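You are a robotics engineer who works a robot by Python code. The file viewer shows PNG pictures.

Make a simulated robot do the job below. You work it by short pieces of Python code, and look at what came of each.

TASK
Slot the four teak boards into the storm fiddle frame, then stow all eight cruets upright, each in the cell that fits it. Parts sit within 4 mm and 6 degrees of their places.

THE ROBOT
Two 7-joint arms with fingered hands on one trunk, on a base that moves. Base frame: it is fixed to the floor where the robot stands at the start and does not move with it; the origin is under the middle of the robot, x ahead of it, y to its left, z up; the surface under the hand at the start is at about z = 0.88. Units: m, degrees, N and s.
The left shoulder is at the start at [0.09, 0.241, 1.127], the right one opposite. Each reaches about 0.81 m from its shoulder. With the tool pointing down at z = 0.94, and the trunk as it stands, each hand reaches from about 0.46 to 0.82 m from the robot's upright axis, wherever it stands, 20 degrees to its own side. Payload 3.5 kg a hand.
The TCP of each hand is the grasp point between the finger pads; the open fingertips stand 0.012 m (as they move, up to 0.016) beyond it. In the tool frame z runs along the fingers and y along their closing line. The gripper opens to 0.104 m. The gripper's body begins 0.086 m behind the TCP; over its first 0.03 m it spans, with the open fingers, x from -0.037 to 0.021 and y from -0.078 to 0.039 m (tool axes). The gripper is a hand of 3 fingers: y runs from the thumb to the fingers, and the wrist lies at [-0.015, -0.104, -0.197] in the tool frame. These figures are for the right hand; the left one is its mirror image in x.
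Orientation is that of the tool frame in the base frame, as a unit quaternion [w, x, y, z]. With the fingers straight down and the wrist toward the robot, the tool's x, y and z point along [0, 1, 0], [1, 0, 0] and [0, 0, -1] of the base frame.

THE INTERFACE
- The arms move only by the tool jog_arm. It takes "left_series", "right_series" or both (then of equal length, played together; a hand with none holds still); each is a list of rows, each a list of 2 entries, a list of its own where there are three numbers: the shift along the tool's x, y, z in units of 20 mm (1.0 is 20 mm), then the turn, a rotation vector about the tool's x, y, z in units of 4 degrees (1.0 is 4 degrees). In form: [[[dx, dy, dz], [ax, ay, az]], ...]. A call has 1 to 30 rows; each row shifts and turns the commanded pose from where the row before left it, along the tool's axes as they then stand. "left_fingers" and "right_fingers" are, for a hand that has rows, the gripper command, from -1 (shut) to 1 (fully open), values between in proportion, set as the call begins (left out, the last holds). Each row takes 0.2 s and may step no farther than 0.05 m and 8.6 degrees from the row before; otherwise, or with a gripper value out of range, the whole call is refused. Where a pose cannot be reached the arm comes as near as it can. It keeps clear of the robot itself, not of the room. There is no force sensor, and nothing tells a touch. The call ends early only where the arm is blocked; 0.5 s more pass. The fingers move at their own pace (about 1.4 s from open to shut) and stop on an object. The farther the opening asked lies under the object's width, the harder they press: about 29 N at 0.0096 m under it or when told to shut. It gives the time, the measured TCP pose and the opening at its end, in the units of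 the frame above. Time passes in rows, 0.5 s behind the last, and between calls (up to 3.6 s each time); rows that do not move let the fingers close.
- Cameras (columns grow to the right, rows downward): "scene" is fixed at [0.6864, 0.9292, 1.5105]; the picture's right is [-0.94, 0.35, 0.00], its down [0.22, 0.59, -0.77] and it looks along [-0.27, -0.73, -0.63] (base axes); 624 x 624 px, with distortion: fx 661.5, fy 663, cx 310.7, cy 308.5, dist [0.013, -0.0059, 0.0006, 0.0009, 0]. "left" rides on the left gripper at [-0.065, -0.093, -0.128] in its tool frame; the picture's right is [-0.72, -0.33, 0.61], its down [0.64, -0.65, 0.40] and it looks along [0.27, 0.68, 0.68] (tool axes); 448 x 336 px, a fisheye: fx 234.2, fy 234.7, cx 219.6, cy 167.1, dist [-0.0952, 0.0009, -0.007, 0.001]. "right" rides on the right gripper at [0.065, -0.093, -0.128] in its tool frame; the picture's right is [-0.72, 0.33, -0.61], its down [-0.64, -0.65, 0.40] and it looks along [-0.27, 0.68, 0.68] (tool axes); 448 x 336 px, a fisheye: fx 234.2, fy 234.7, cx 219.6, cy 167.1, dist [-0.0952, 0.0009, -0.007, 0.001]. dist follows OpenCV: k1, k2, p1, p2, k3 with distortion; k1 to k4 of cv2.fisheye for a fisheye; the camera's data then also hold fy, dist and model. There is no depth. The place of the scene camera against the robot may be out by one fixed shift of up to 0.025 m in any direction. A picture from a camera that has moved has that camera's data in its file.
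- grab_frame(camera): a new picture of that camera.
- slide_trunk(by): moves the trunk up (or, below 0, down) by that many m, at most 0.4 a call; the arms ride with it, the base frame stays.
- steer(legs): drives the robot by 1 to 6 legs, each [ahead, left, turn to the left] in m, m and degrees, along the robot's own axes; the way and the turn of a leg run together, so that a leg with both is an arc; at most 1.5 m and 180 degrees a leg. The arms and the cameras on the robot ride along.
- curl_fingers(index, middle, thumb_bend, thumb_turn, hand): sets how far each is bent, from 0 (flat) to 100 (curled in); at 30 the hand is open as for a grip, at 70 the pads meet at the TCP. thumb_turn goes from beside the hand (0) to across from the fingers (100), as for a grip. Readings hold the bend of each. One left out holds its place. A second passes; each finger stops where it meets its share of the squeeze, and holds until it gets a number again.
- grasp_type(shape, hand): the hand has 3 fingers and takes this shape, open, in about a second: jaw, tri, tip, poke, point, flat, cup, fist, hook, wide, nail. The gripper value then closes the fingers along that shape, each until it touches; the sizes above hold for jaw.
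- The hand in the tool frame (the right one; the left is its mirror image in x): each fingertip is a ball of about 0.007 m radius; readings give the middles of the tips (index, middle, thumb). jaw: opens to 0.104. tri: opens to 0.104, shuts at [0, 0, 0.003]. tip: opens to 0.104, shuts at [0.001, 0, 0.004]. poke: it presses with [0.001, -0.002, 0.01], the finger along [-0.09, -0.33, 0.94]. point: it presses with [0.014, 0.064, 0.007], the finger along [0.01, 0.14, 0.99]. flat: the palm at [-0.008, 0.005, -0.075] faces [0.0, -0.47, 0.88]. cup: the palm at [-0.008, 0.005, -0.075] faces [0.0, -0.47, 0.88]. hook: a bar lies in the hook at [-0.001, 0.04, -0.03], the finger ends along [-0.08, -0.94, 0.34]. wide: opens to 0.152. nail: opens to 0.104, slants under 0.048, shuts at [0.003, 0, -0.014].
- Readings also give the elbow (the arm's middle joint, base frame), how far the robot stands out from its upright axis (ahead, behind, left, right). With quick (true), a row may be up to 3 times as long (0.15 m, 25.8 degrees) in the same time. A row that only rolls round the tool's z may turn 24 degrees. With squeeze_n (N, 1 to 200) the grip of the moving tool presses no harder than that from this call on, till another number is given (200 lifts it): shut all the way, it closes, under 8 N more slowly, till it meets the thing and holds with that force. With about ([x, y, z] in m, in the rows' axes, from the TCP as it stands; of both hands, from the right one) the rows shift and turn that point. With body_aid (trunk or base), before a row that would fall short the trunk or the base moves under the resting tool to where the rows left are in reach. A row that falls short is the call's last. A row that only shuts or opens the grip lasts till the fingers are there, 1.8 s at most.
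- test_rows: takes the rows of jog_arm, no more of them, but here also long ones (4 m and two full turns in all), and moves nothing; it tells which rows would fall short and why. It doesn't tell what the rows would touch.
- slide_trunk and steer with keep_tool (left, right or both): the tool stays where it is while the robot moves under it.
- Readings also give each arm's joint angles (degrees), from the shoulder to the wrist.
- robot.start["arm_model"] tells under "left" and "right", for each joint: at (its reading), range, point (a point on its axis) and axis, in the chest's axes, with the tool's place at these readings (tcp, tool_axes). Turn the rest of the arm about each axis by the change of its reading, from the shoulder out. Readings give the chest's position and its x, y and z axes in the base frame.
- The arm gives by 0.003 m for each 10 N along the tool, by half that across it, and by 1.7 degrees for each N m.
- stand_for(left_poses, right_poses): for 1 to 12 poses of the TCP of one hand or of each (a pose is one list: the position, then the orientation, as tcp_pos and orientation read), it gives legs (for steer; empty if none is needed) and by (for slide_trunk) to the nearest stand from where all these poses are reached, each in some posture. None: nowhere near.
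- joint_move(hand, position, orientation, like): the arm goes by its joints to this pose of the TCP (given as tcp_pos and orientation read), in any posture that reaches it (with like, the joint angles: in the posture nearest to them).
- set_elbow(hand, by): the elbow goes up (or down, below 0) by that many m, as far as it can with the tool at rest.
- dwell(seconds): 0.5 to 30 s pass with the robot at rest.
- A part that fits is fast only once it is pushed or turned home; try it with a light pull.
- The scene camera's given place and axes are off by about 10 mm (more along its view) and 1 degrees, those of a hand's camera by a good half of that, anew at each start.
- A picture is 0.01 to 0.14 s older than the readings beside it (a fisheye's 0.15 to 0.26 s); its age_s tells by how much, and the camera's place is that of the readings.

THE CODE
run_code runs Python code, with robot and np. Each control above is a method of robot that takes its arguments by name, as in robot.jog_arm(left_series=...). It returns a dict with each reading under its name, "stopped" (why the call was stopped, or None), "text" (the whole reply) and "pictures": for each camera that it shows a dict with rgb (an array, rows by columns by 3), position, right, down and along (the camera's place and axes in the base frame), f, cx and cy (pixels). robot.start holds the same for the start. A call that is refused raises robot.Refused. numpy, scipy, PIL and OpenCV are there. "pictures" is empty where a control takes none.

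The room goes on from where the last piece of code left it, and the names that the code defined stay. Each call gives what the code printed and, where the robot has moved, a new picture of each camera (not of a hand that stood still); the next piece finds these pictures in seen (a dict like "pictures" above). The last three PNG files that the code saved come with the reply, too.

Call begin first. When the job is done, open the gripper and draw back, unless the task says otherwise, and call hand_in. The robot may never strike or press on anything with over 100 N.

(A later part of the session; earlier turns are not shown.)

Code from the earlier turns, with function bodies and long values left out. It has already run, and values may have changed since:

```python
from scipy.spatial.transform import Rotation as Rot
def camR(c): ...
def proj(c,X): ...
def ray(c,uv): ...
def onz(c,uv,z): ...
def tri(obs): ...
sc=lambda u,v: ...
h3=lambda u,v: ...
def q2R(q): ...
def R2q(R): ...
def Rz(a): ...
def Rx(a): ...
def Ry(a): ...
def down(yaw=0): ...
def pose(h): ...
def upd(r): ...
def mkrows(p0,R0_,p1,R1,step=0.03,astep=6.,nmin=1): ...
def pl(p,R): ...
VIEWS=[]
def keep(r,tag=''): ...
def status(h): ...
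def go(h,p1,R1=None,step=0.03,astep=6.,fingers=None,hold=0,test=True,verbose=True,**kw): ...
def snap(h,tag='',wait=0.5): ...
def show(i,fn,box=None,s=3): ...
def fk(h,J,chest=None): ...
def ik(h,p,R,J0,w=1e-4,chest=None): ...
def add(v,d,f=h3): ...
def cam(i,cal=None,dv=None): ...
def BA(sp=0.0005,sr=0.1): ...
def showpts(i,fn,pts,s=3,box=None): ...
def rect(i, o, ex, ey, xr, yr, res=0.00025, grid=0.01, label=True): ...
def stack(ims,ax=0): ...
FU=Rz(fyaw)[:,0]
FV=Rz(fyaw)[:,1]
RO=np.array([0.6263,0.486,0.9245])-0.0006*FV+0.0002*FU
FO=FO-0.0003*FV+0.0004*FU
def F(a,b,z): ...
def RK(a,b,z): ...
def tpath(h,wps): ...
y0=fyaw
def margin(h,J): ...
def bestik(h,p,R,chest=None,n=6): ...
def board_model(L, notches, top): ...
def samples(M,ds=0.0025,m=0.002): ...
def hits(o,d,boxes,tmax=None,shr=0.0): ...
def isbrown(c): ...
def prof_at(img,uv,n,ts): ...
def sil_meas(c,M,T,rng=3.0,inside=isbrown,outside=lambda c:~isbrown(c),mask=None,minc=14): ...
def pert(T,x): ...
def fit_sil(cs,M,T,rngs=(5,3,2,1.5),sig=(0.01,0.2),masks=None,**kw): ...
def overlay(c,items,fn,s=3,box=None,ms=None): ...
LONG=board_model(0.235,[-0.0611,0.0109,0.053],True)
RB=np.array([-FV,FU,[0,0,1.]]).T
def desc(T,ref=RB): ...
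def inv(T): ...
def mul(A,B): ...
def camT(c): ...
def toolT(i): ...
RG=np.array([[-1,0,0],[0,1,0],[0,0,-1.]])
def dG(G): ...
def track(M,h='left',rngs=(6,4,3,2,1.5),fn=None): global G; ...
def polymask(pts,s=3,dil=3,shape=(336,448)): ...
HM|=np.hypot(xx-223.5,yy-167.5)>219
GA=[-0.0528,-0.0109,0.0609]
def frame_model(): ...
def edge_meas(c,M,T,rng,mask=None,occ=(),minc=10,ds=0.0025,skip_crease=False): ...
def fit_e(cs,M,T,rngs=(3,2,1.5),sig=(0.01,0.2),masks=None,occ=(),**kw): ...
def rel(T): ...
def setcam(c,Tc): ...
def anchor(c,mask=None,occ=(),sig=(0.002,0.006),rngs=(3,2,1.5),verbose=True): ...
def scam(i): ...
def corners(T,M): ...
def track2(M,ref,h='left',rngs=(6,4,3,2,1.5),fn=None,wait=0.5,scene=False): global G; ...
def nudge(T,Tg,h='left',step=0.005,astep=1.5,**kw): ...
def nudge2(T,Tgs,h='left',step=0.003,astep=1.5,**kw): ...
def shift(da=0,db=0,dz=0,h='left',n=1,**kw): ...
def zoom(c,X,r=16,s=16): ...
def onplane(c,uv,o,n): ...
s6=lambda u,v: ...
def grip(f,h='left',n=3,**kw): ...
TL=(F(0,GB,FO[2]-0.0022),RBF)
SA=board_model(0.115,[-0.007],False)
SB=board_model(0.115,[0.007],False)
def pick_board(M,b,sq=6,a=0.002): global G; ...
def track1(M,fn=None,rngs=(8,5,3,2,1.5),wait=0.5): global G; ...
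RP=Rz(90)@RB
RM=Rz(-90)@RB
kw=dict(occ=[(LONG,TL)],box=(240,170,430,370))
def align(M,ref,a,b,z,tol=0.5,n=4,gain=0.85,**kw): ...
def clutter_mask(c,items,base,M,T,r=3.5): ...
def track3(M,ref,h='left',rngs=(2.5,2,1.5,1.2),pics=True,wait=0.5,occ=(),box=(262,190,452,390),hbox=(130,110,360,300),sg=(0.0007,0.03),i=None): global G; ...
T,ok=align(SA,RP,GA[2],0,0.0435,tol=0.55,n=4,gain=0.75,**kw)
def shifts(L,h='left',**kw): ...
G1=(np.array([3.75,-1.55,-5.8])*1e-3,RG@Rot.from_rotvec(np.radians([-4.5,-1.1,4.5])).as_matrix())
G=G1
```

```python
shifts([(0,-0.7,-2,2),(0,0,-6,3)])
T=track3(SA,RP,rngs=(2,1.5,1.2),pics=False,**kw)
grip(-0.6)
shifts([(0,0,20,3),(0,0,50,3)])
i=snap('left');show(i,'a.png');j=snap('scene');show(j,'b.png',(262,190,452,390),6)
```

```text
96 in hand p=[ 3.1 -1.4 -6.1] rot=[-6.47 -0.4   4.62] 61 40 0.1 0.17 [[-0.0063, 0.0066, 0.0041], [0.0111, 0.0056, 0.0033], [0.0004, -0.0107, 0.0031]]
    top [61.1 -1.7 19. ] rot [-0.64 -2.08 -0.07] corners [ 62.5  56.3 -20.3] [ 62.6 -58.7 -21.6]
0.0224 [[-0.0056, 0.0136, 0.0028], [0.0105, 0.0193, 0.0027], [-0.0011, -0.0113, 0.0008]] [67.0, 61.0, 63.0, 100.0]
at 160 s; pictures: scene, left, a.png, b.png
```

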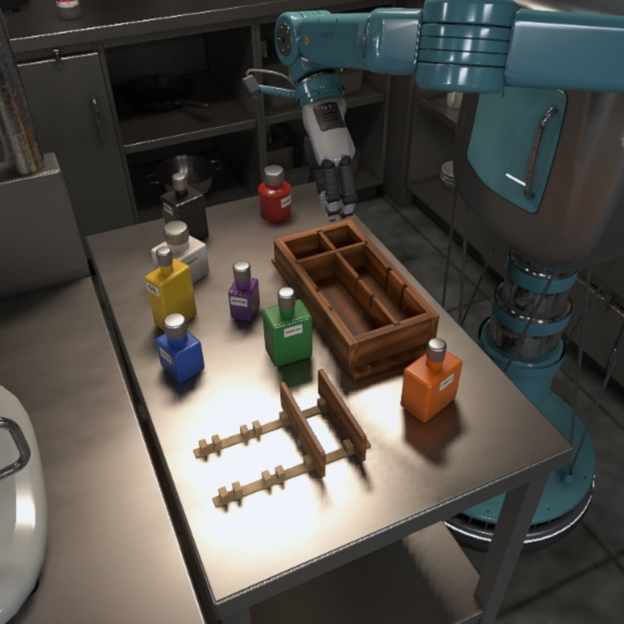

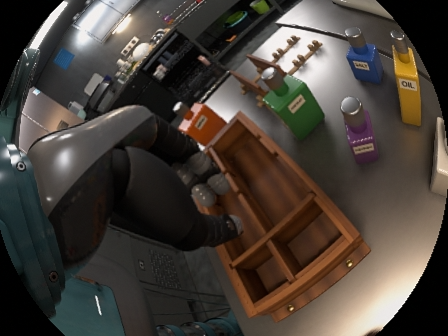

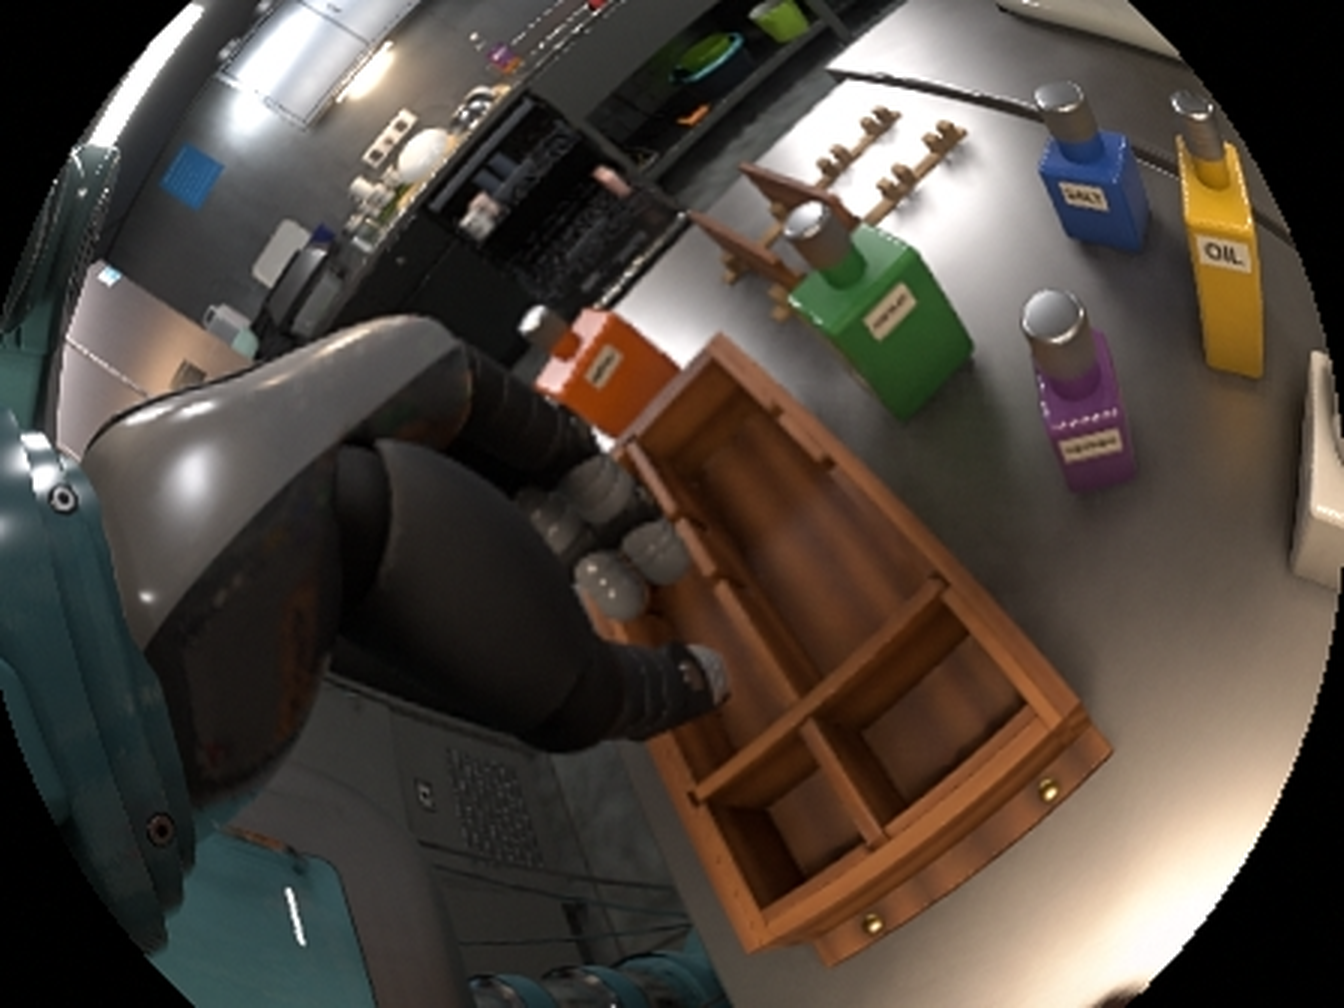

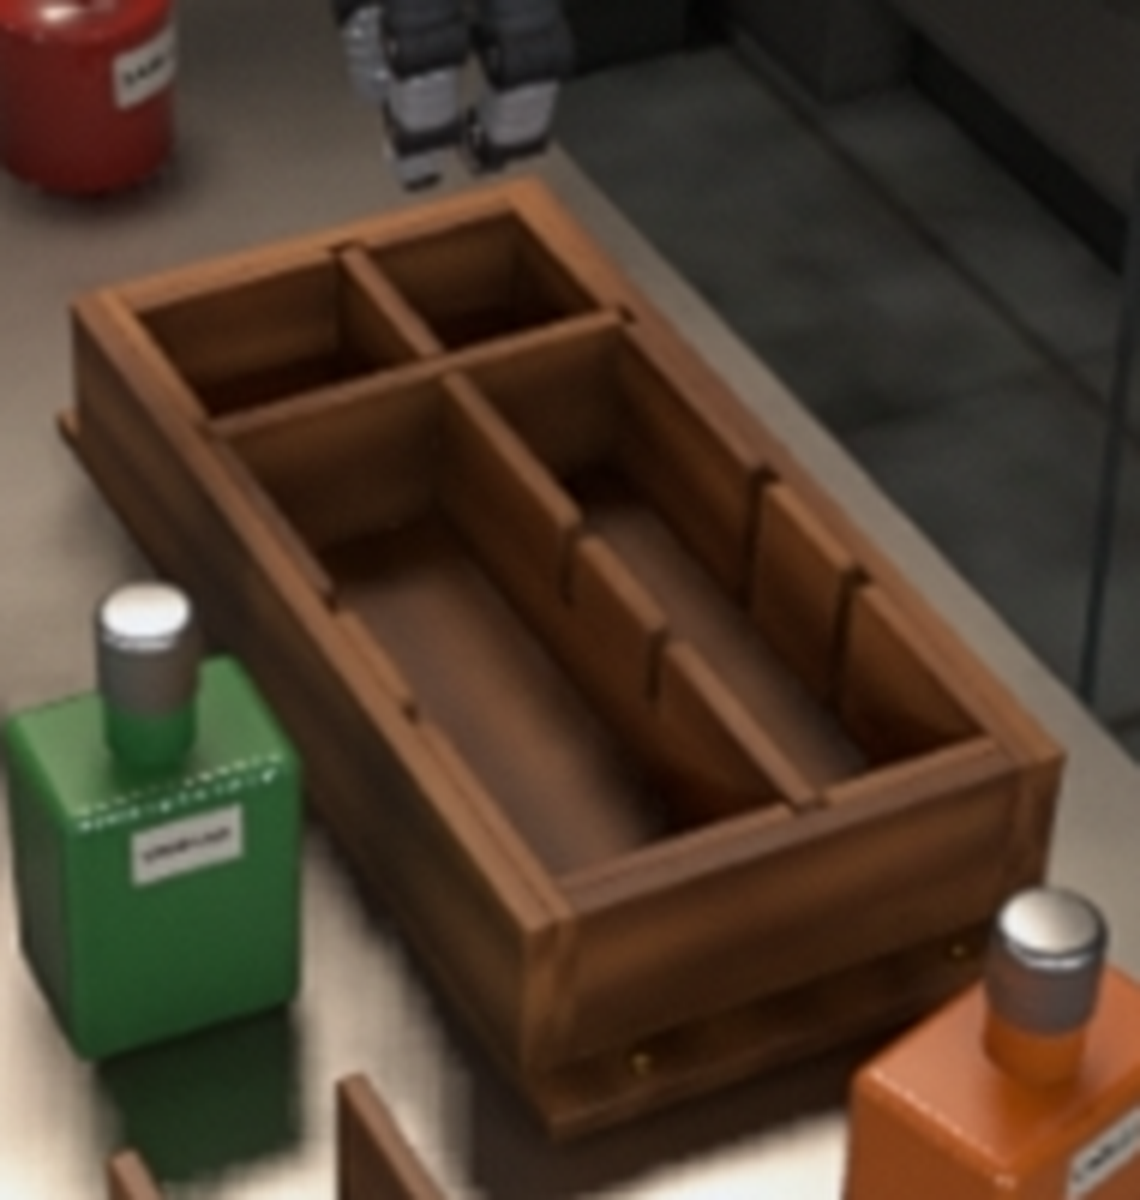

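```python
TB3=(F(GA[2],0,FO[2]-0.0022),RP)
p,R=pose('left')
go('left',[p[0],p[1],1.07],R,fingers=-0.4)
go('left',[0.45,0.38,1.07],down(y0+20),astep=7)
go('left',RK(0.002,0.1,1.05),down(y0))
go('left',RK(0.002,0.1,0.965),down(y0))
i=snap('left')
T,info,ms=fit_e([cam(i)],SB,(RK(0,.1,RO[2]),RB),masks=[HM],rngs=(4,3,2,1.5));print(((T[0]-RK(0,.1,RO[2]))*1000).round(1),desc(T),info)
assert np.linalg.norm(T[0]-RK(0,.1,RO[2]))<0.004
pick_board(SB,0.10)
for k in range(2): T=track1(SB,'a.png',wait=1.0)
```

```text
left p=[0.3827 0.2089 1.07  ] rv=[ 4.8 -2.1 89.1] w=0.0309 J=[116.8, -6.6, -109.3, 76.7, 106.4, -115.5, 164.0] el=[0.2835, 0.349, 1.3197] err mm [2.1 0.  0. ] deg [0. 0. 0.]
left p=[0.4485 0.3792 1.0695] rv=[ 0.1  0.1 23.8] w=0.0309 J=[126.3, 41.0, -118.9, 116.9, 68.8, -77.6, 101.4] el=[0.2189, 0.5893, 1.3383] err mm [-1.5 -0.8 -0.5] deg [ 0.1  0.1 -0. ]
left p=[0.5293 0.4778 1.0509] rv=[-0.3  0.   4. ] w=0.0309 J=[120.8, 52.5, -120.8, 96.4, 73.2, -52.8, 55.8] el=[0.191, 0.633, 1.2997] err mm [2.4 1.1 0.9] deg [-0.3 -0.   0.1]
left p=[0.5288 0.4747 0.9633] rv=[ 0.3 -0.5  3.6] w=0.0309 J=[110.6, 50.7, -123.8, 95.5, 60.4, -44.8, 65.8] el=[0.2074, 0.6295, 1.2668] err mm [ 1.9 -2.  -1.7] deg [ 0.3 -0.5 -0.2]
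[ 0.2  0.9 -0.8] p=[0.527  0.4796 0.9237] rot(about a,u,z)=[-2.1   0.11 -0.1 ] {'n': 140, 'med': 0.12, 'sd': array([0.31, 0.11, 0.53, 0.35, 0.2 , 0.2 ])}
left p=[0.5246 0.4787 0.9354] rv=[0.2 0.3 3.6] w=0.0309 J=[106.8, 50.5, -123.7, 94.1, 57.5, -42.6, 67.6] el=[0.2116, 0.6311, 1.2492] err mm [-2.8  1.9  0.4] deg [ 0.2  0.3 -0.3]
left p=[0.5276 0.4763 0.9182] rv=[-0.2 -0.2  4.1] w=0.0309 J=[103.8, 49.4, -123.2, 92.4, 54.6, -41.4, 70.1] el=[0.214, 0.6261, 1.2419] err mm [ 0.2 -0.5 -0.3] deg [-0.2 -0.2  0.3]
0.0037 [[-0.0059, 0.0076, 0.0039], [0.011, 0.007, 0.0041], [0.0001, -0.011, 0.0029]] [70.0, 70.0, 67.0, 100.0]
in hand p=[ 3.  -0.6 -6.4] rot=[-2.8  -0.14  0.15] {'n': 103, 'med': 0.21, 'sd': array([0.37, 0.09, 0.47, 0.29, 0.25, 0.23])} [[-0.0059, 0.0076, 0.0039], [0.011, 0.007, 0.0041], [0.0001, -0.011, 0.0029]]
102 in hand p=[ 3.2  0.4 -5.3] rot=[-4.22  0.52  1.18] 112 0.16 [[-0.0059, 0.0076, 0.0039], [0.0116, 0.0069, 0.0032], [0.0002, -0.0099, 0.0028]]
103 in hand p=[ 3.2  0.4 -5.4] rot=[-4.18  0.49  1.19] 113 0.17 [[-0.0059, 0.0076, 0.0039], [0.0116, 0.0069, 0.0032], [0.0002, -0.0099, 0.0028]]
at 176 s; pictures: scene, left, a.png
```

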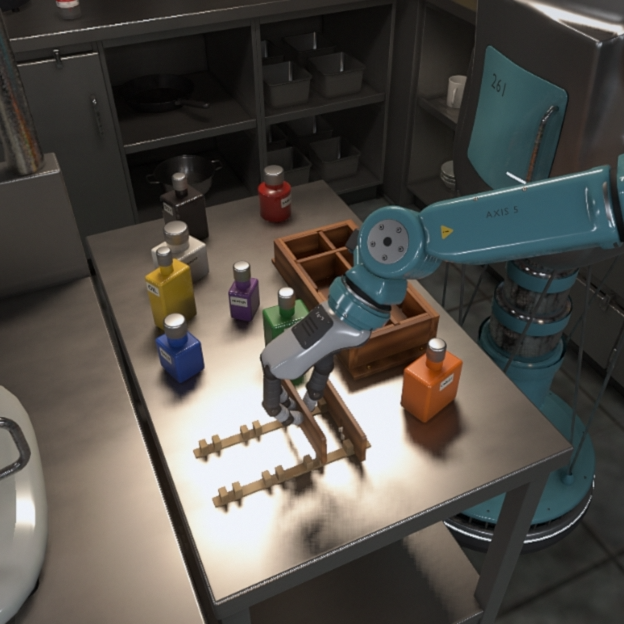

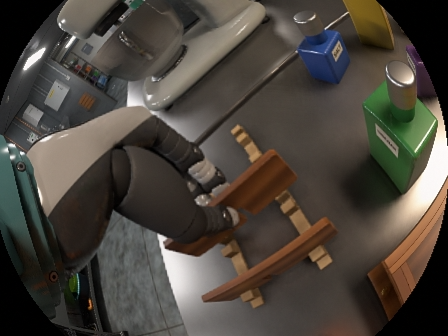

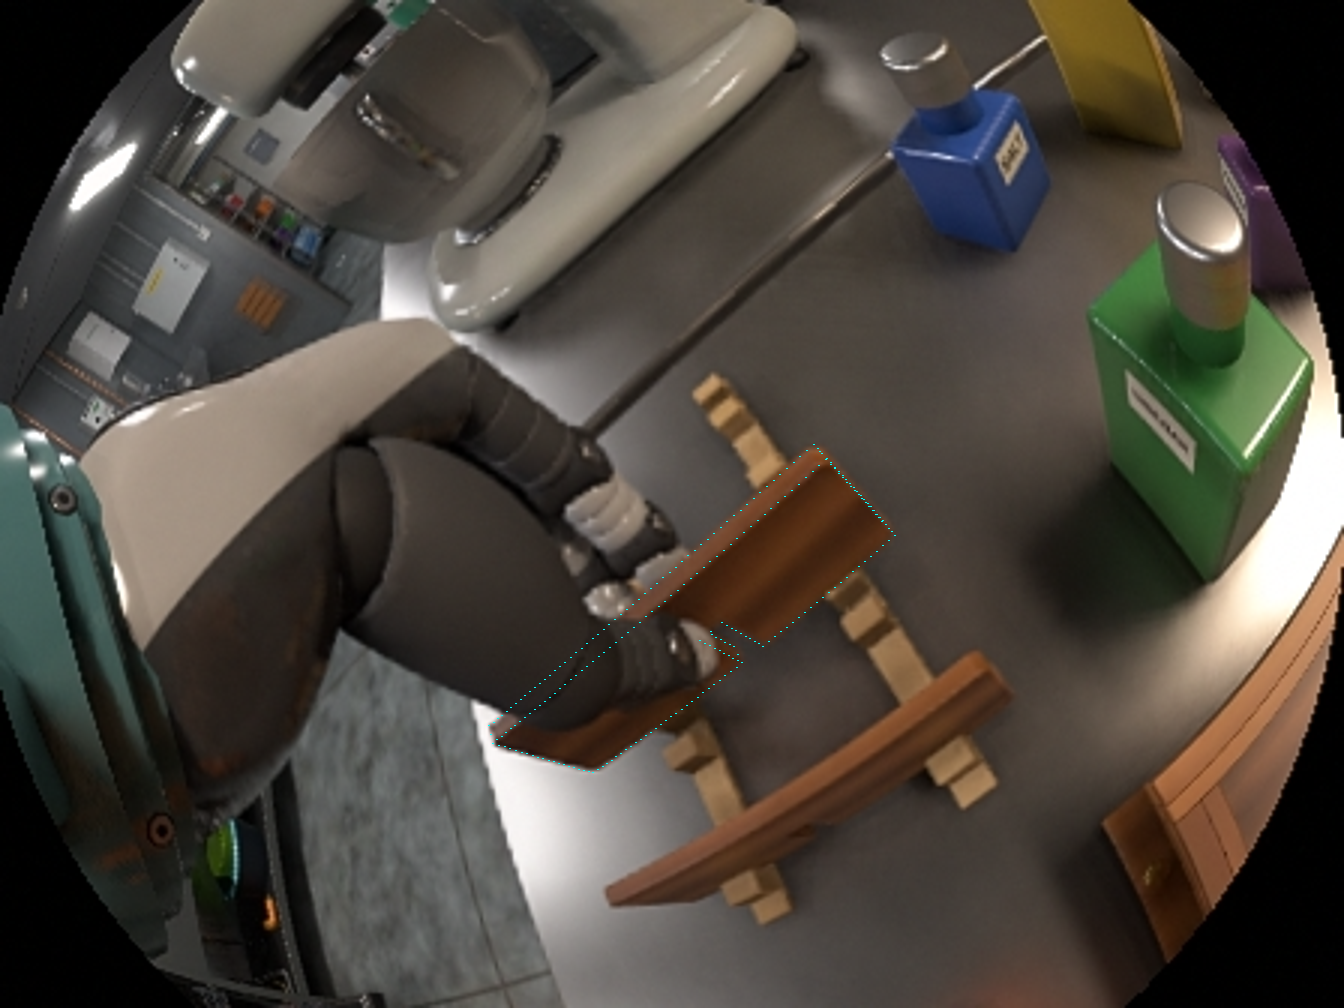

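```python
p,R=pose('left')
go('left',[p[0],p[1],1.07],R,step=0.025)
Tt=mul((F(GA[0],0,1.065),RM),inv(G))
go('left',*Tt,step=0.02,astep=5)
Tt=mul((F(GA[0],0,FO[2]+0.058),RM),inv(G))
go('left',*Tt,step=0.015)
kw=dict(occ=[(LONG,TL),(SA,TB3)],box=(270,200,460,400))
T=track3(SB,RM,rngs=(5,4,3,2,1.5,1.2),sg=(0.0015,0.06),**kw)
```

```text
left p=[0.5283 0.4771 1.0694] rv=[-0.3 -0.2  4.1] w=0.0028 J=[122.1, 52.6, -118.8, 95.9, 75.2, -55.5, 53.8] el=[0.1884, 0.6356, 1.3031] err mm [ 0.9  0.6 -0.6] deg [0. 0. 0.]
left p=[0.3672 0.3196 1.0625] rv=[ -3.7  -2.8 -87.4] w=0.0028 J=[109.6, 55.8, -102.4, 109.8, 124.6, -54.2, -44.4] el=[0.1876, 0.6444, 1.2647] err mm [-1.2 -1.2  2.9] deg [ 0.1  0.2 -0.1]
left p=[0.3685 0.3198 0.98  ] rv=[ -3.5  -3.3 -87.1] w=0.0028 J=[100.4, 55.2, -106.5, 109.1, 119.1, -45.0, -49.1] el=[0.1971, 0.6433, 1.2337] err mm [ 0.1 -1.  -1.5] deg [-0.2 -0.2  0.2]
104 in hand p=[ 2.4  1.  -5.5] rot=[-5.95  0.86  2.31] 85 54 0.11 0.17 [[-0.0059, 0.0076, 0.0039], [0.0104, 0.0062, 0.004], [0.0002, -0.0099, 0.0028]]
    top [-53.4   1.   55.9] rot [0.51 1.64 1.44] corners [-56.  -56.9  16.5] [-53.1  58.1  15.4]
at 184 s; pictures: scene, left, a.png, b.png
```

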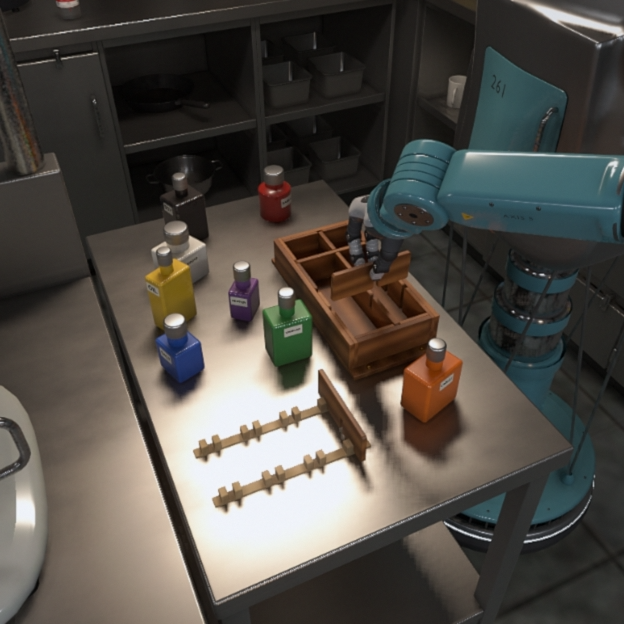

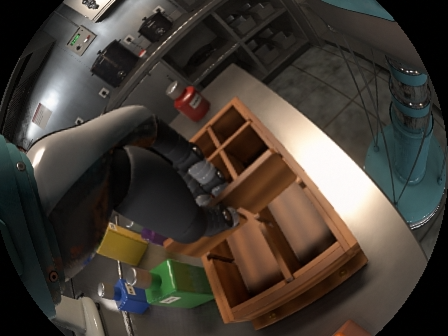

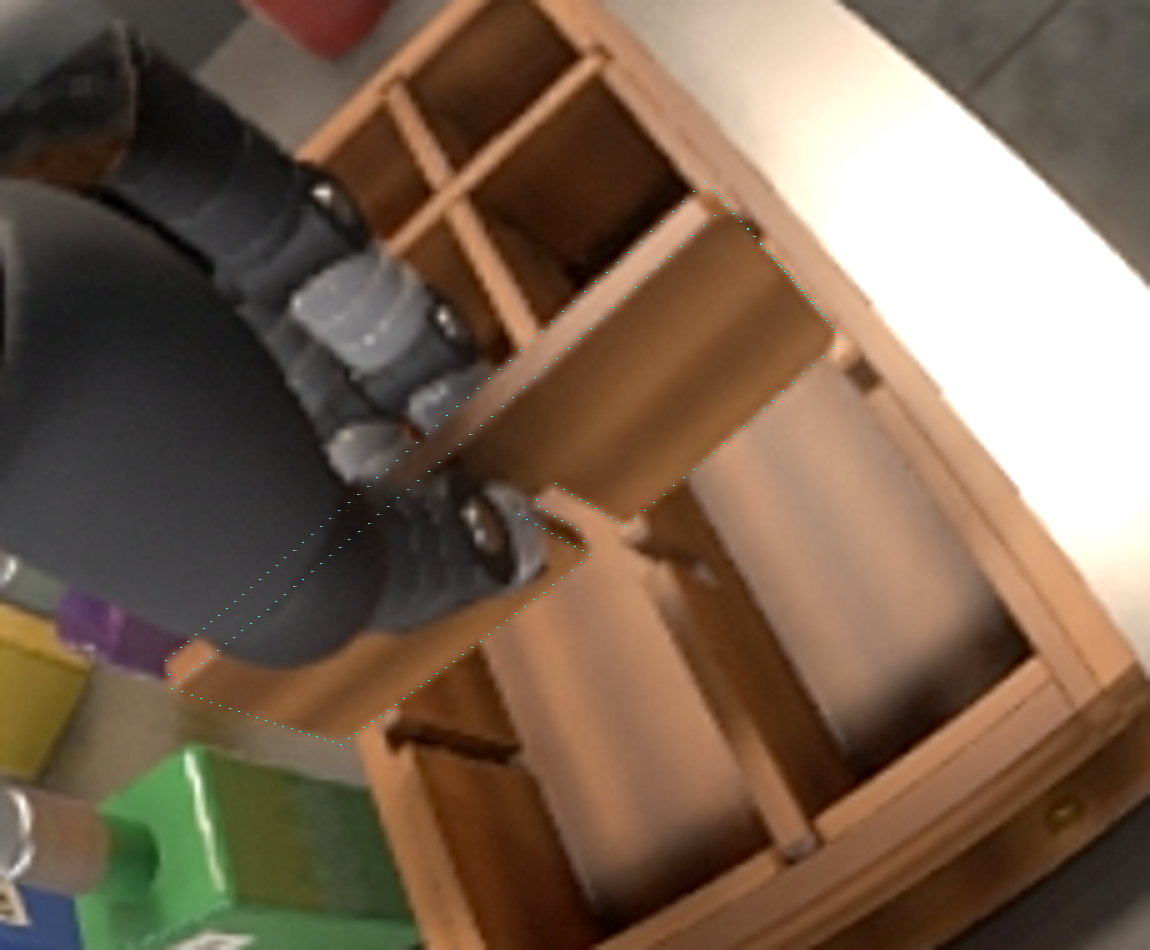

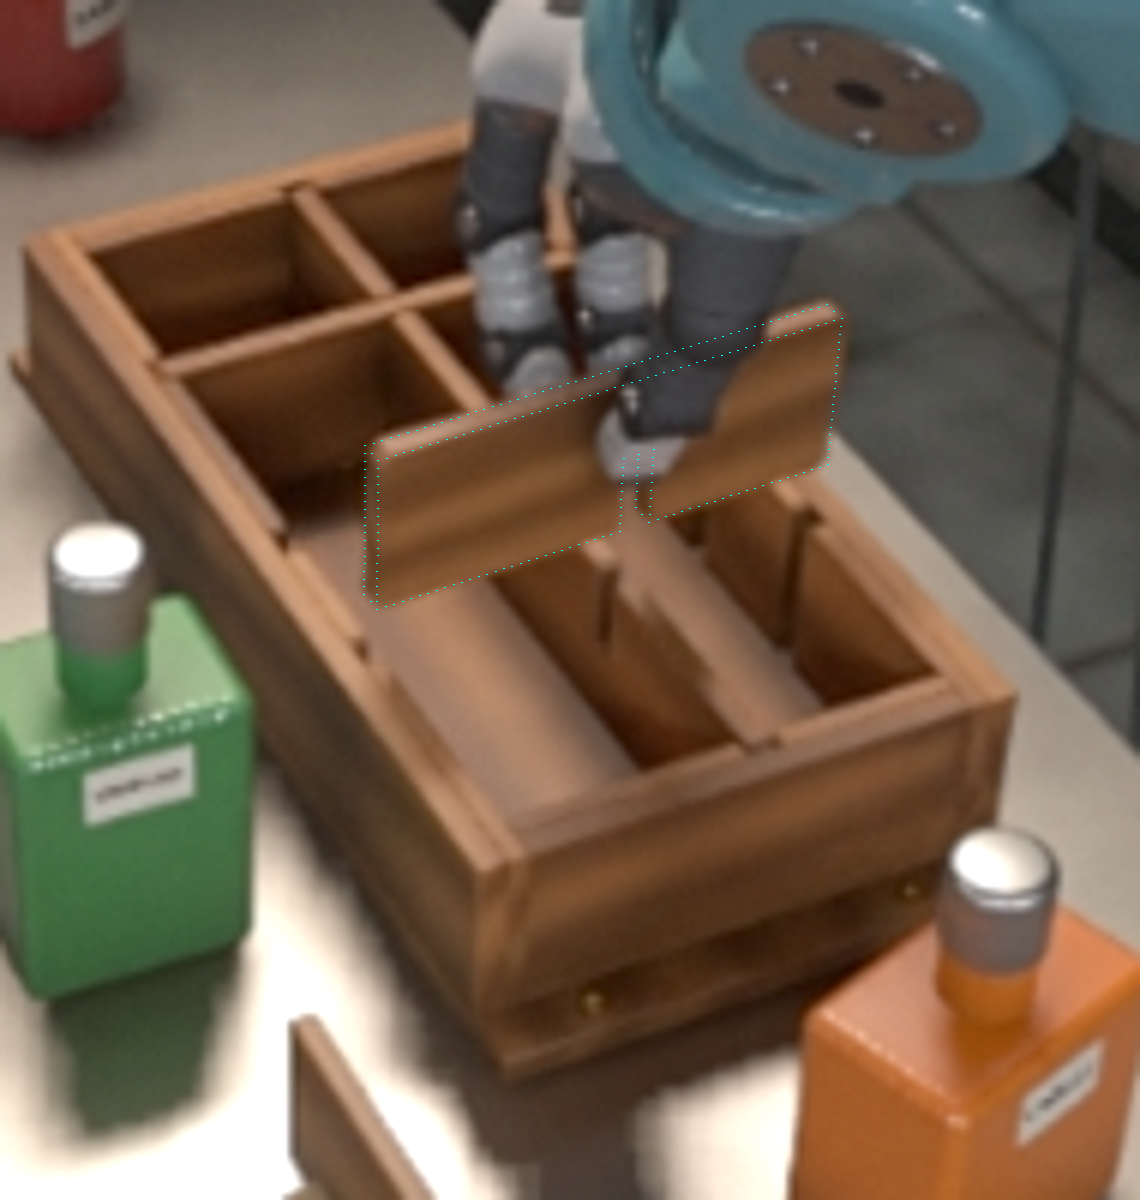

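```python
nudge(T,(F(GA[0],0,FO[2]+0.0445),RM))
T,ok=align(SB,RM,GA[0],0,0.0435,tol=0.6,n=4,gain=0.75,**kw);print(ok)
T=track3(SB,RM,i=len(VIEWS)-2,**kw)
```

```text
106 in hand p=[ 2.4  0.9 -5.6] rot=[-5.97  1.15  2.62] 84 57 0.11 0.15 [[-0.0059, 0.0076, 0.0039], [0.0104, 0.0062, 0.004], [0.0002, -0.0099, 0.0028]]
    top [-54.3  -0.   44.3] rot [0.1  0.48 0.11] corners [-54.7 -57.6   4.4] [-54.5  57.4   4.2]
108 in hand p=[ 2.4  0.8 -5.6] rot=[-5.85  1.06  2.65] 90 55 0.1 0.12 [[-0.0059, 0.0076, 0.0039], [0.0104, 0.0062, 0.004], [0.0002, -0.0099, 0.0028]]
    top [-52.9  -0.4  44.3] rot [-0.13 -0.16  0.18] corners [-52.9 -57.8   4.2] [-52.6  57.2   4.5]
True
108 in hand p=[ 2.4  0.8 -5.6] rot=[-5.84  1.05  2.64] 90 55 0.1 0.12 [[-0.0059, 0.0076, 0.0039], [0.0104, 0.0062, 0.004], [0.0002, -0.0099, 0.0028]]
    top [-52.9  -0.4  44.4] rot [-0.15 -0.17  0.16] corners [-52.9 -57.8   4.2] [-52.6  57.2   4.5]
at 186 s; pictures: scene, left, a.png, b.png
```

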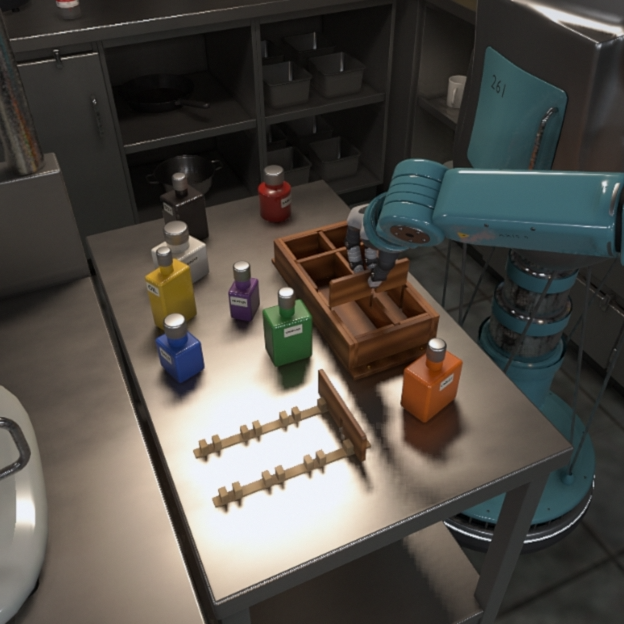

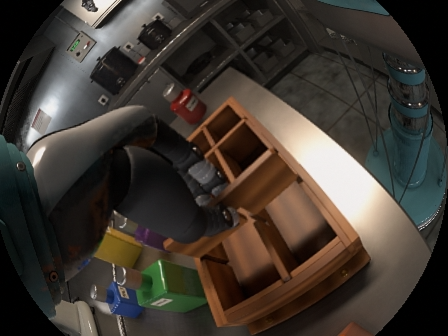

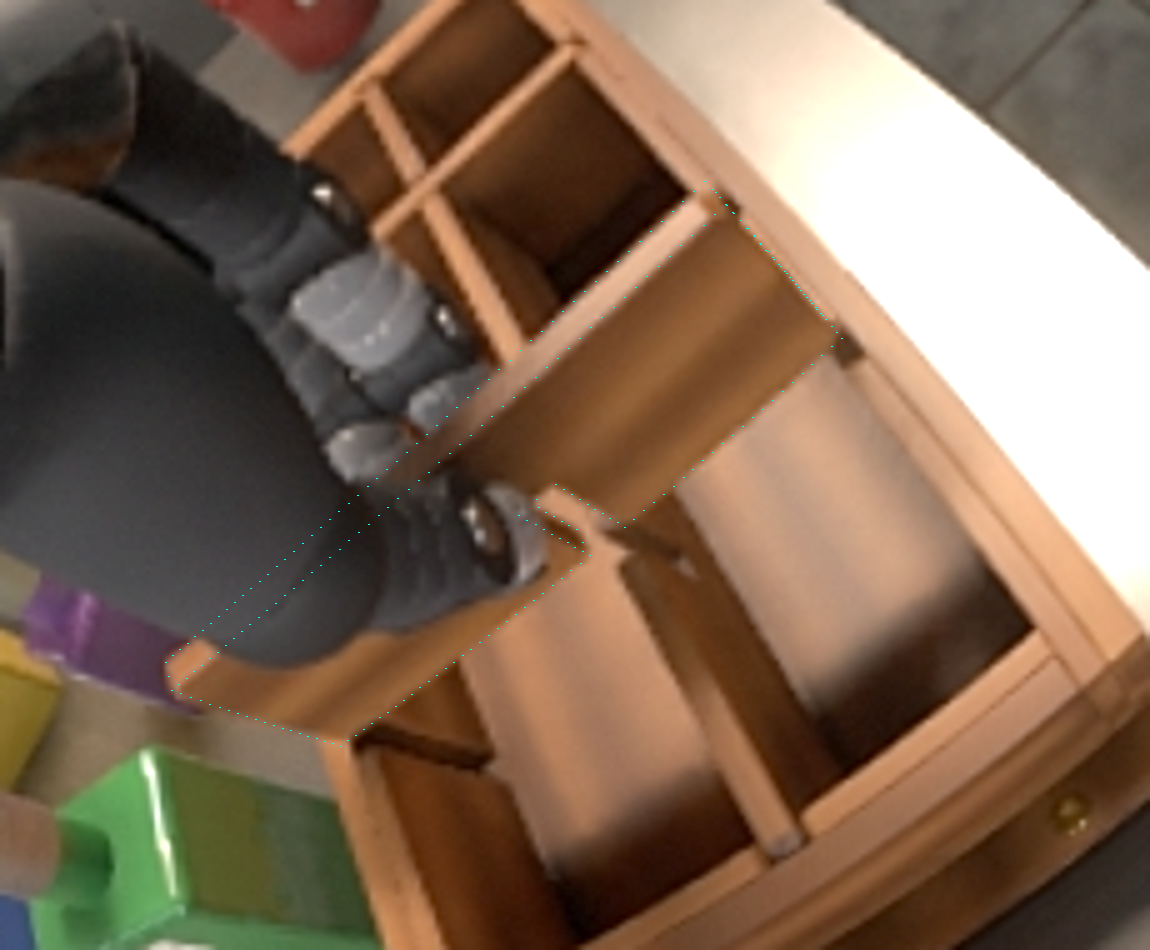

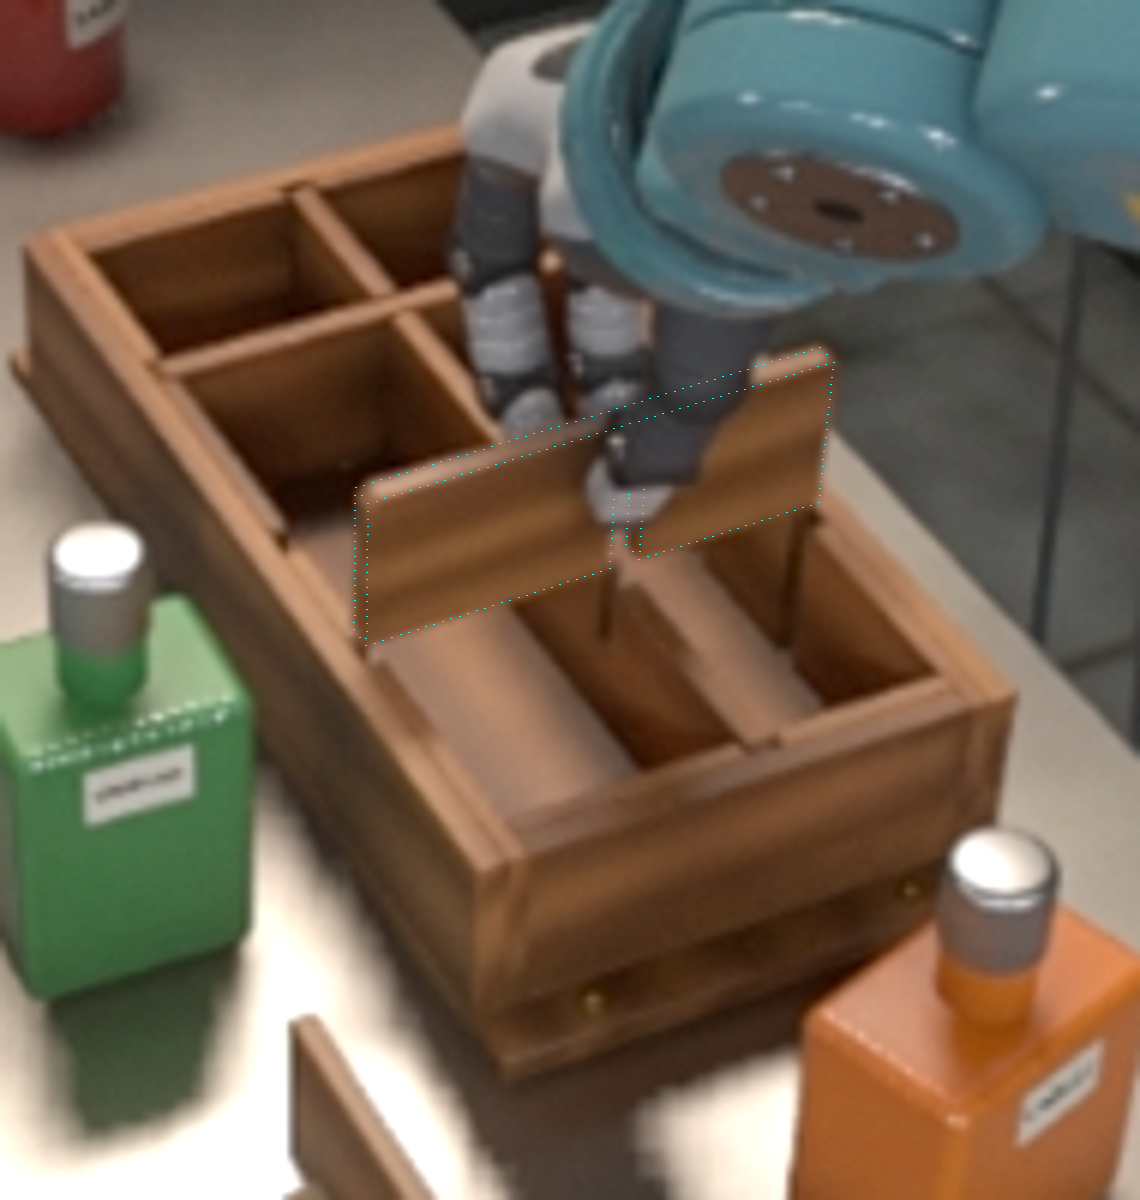

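```python
shifts([(0,0.2,-9,5)])
T=track3(SB,RM,rngs=(4,3,2,1.5,1.2),sg=(0.001,0.05),**kw)
```

```text
110 in hand p=[ 2.5  0.8 -5.8] rot=[-7.09  0.92  2.76] 86 52 0.13 0.13 [[-0.0059, 0.0076, 0.0039], [0.0104, 0.0062, 0.004], [0.0002, -0.0099, 0.0028]]
    top [-52.9  -0.5  35.4] rot [-0.33  1.14  0.27] corners [-53.9 -57.7  -5. ] [-53.4  57.3  -4.3]
at 188 s; pictures: scene, left, a.png, b.png
```

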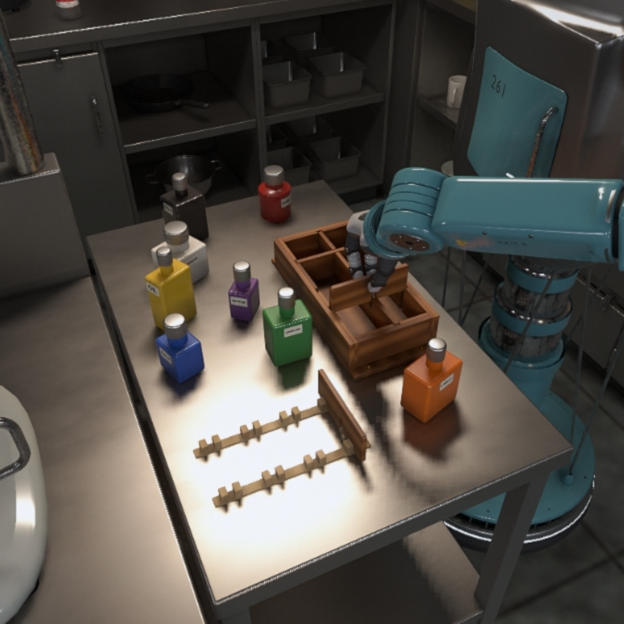

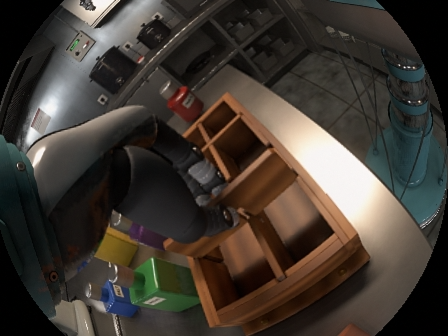

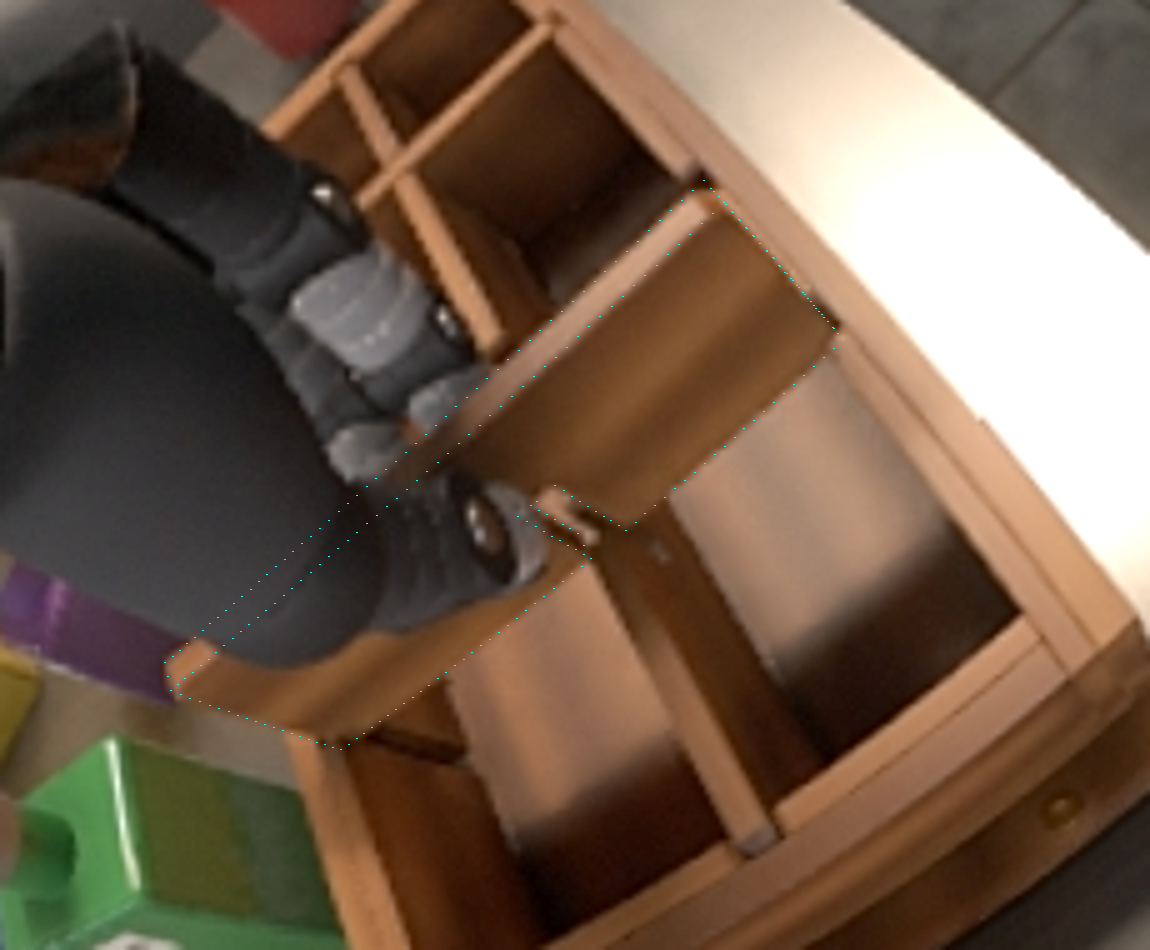

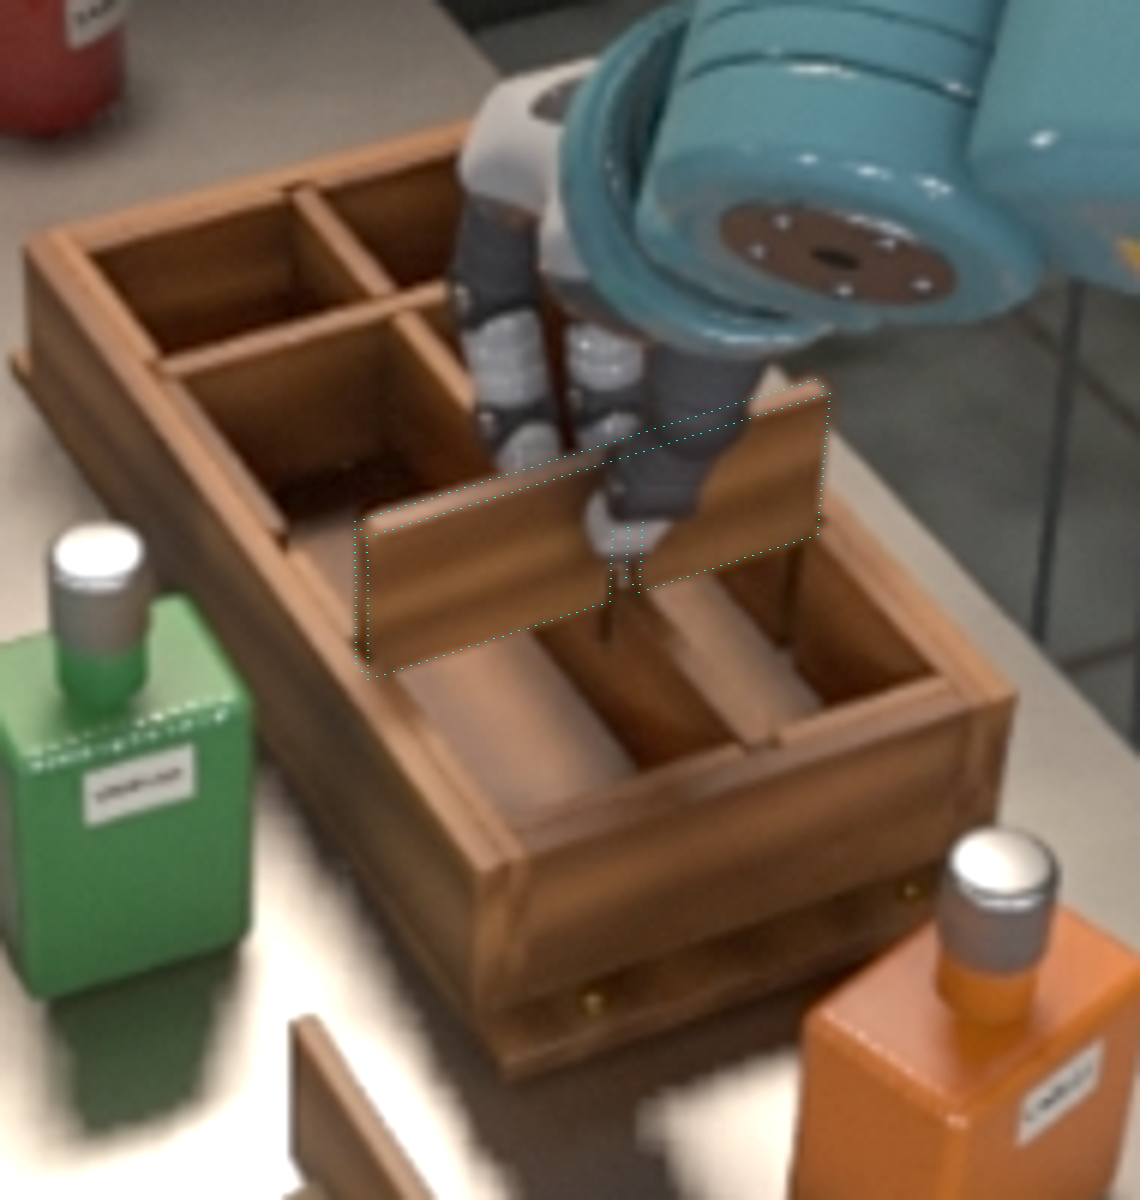

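```python
shifts([(-0.4,0.2,-15,7)])
T=track3(SB,RM,rngs=(3,2,1.5,1.2),sg=(0.001,0.05),pics=False,**kw)
assert max(c[2] for c in corners(T,SB))<-16
grip(-0.6)
shifts([(0,0,20,3),(0,0,50,3)])
i=snap('left');show(i,'a.png');j=snap('scene');show(j,'b.png',(262,190,452,390),6)
```

```text
112 in hand p=[ 2.5  0.9 -5.9] rot=[-6.86  1.98  3.08] 70 42 0.18 0.09 [[-0.0059, 0.0076, 0.0039], [0.0104, 0.0062, 0.004], [0.0002, -0.0099, 0.0028]]
    top [-53.    0.3  21.4] rot [0.74 0.92 0.6 ] corners [-54.3 -57.8 -17.8] [-53.1  57.2 -19.3]
0.0217 [[-0.0062, 0.017, 0.004], [0.0122, 0.0174, 0.0041], [-0.0001, -0.022, 0.0032]] [62.0, 62.0, 61.0, 100.0]
at 195 s; pictures: scene, left, a.png, b.png
```

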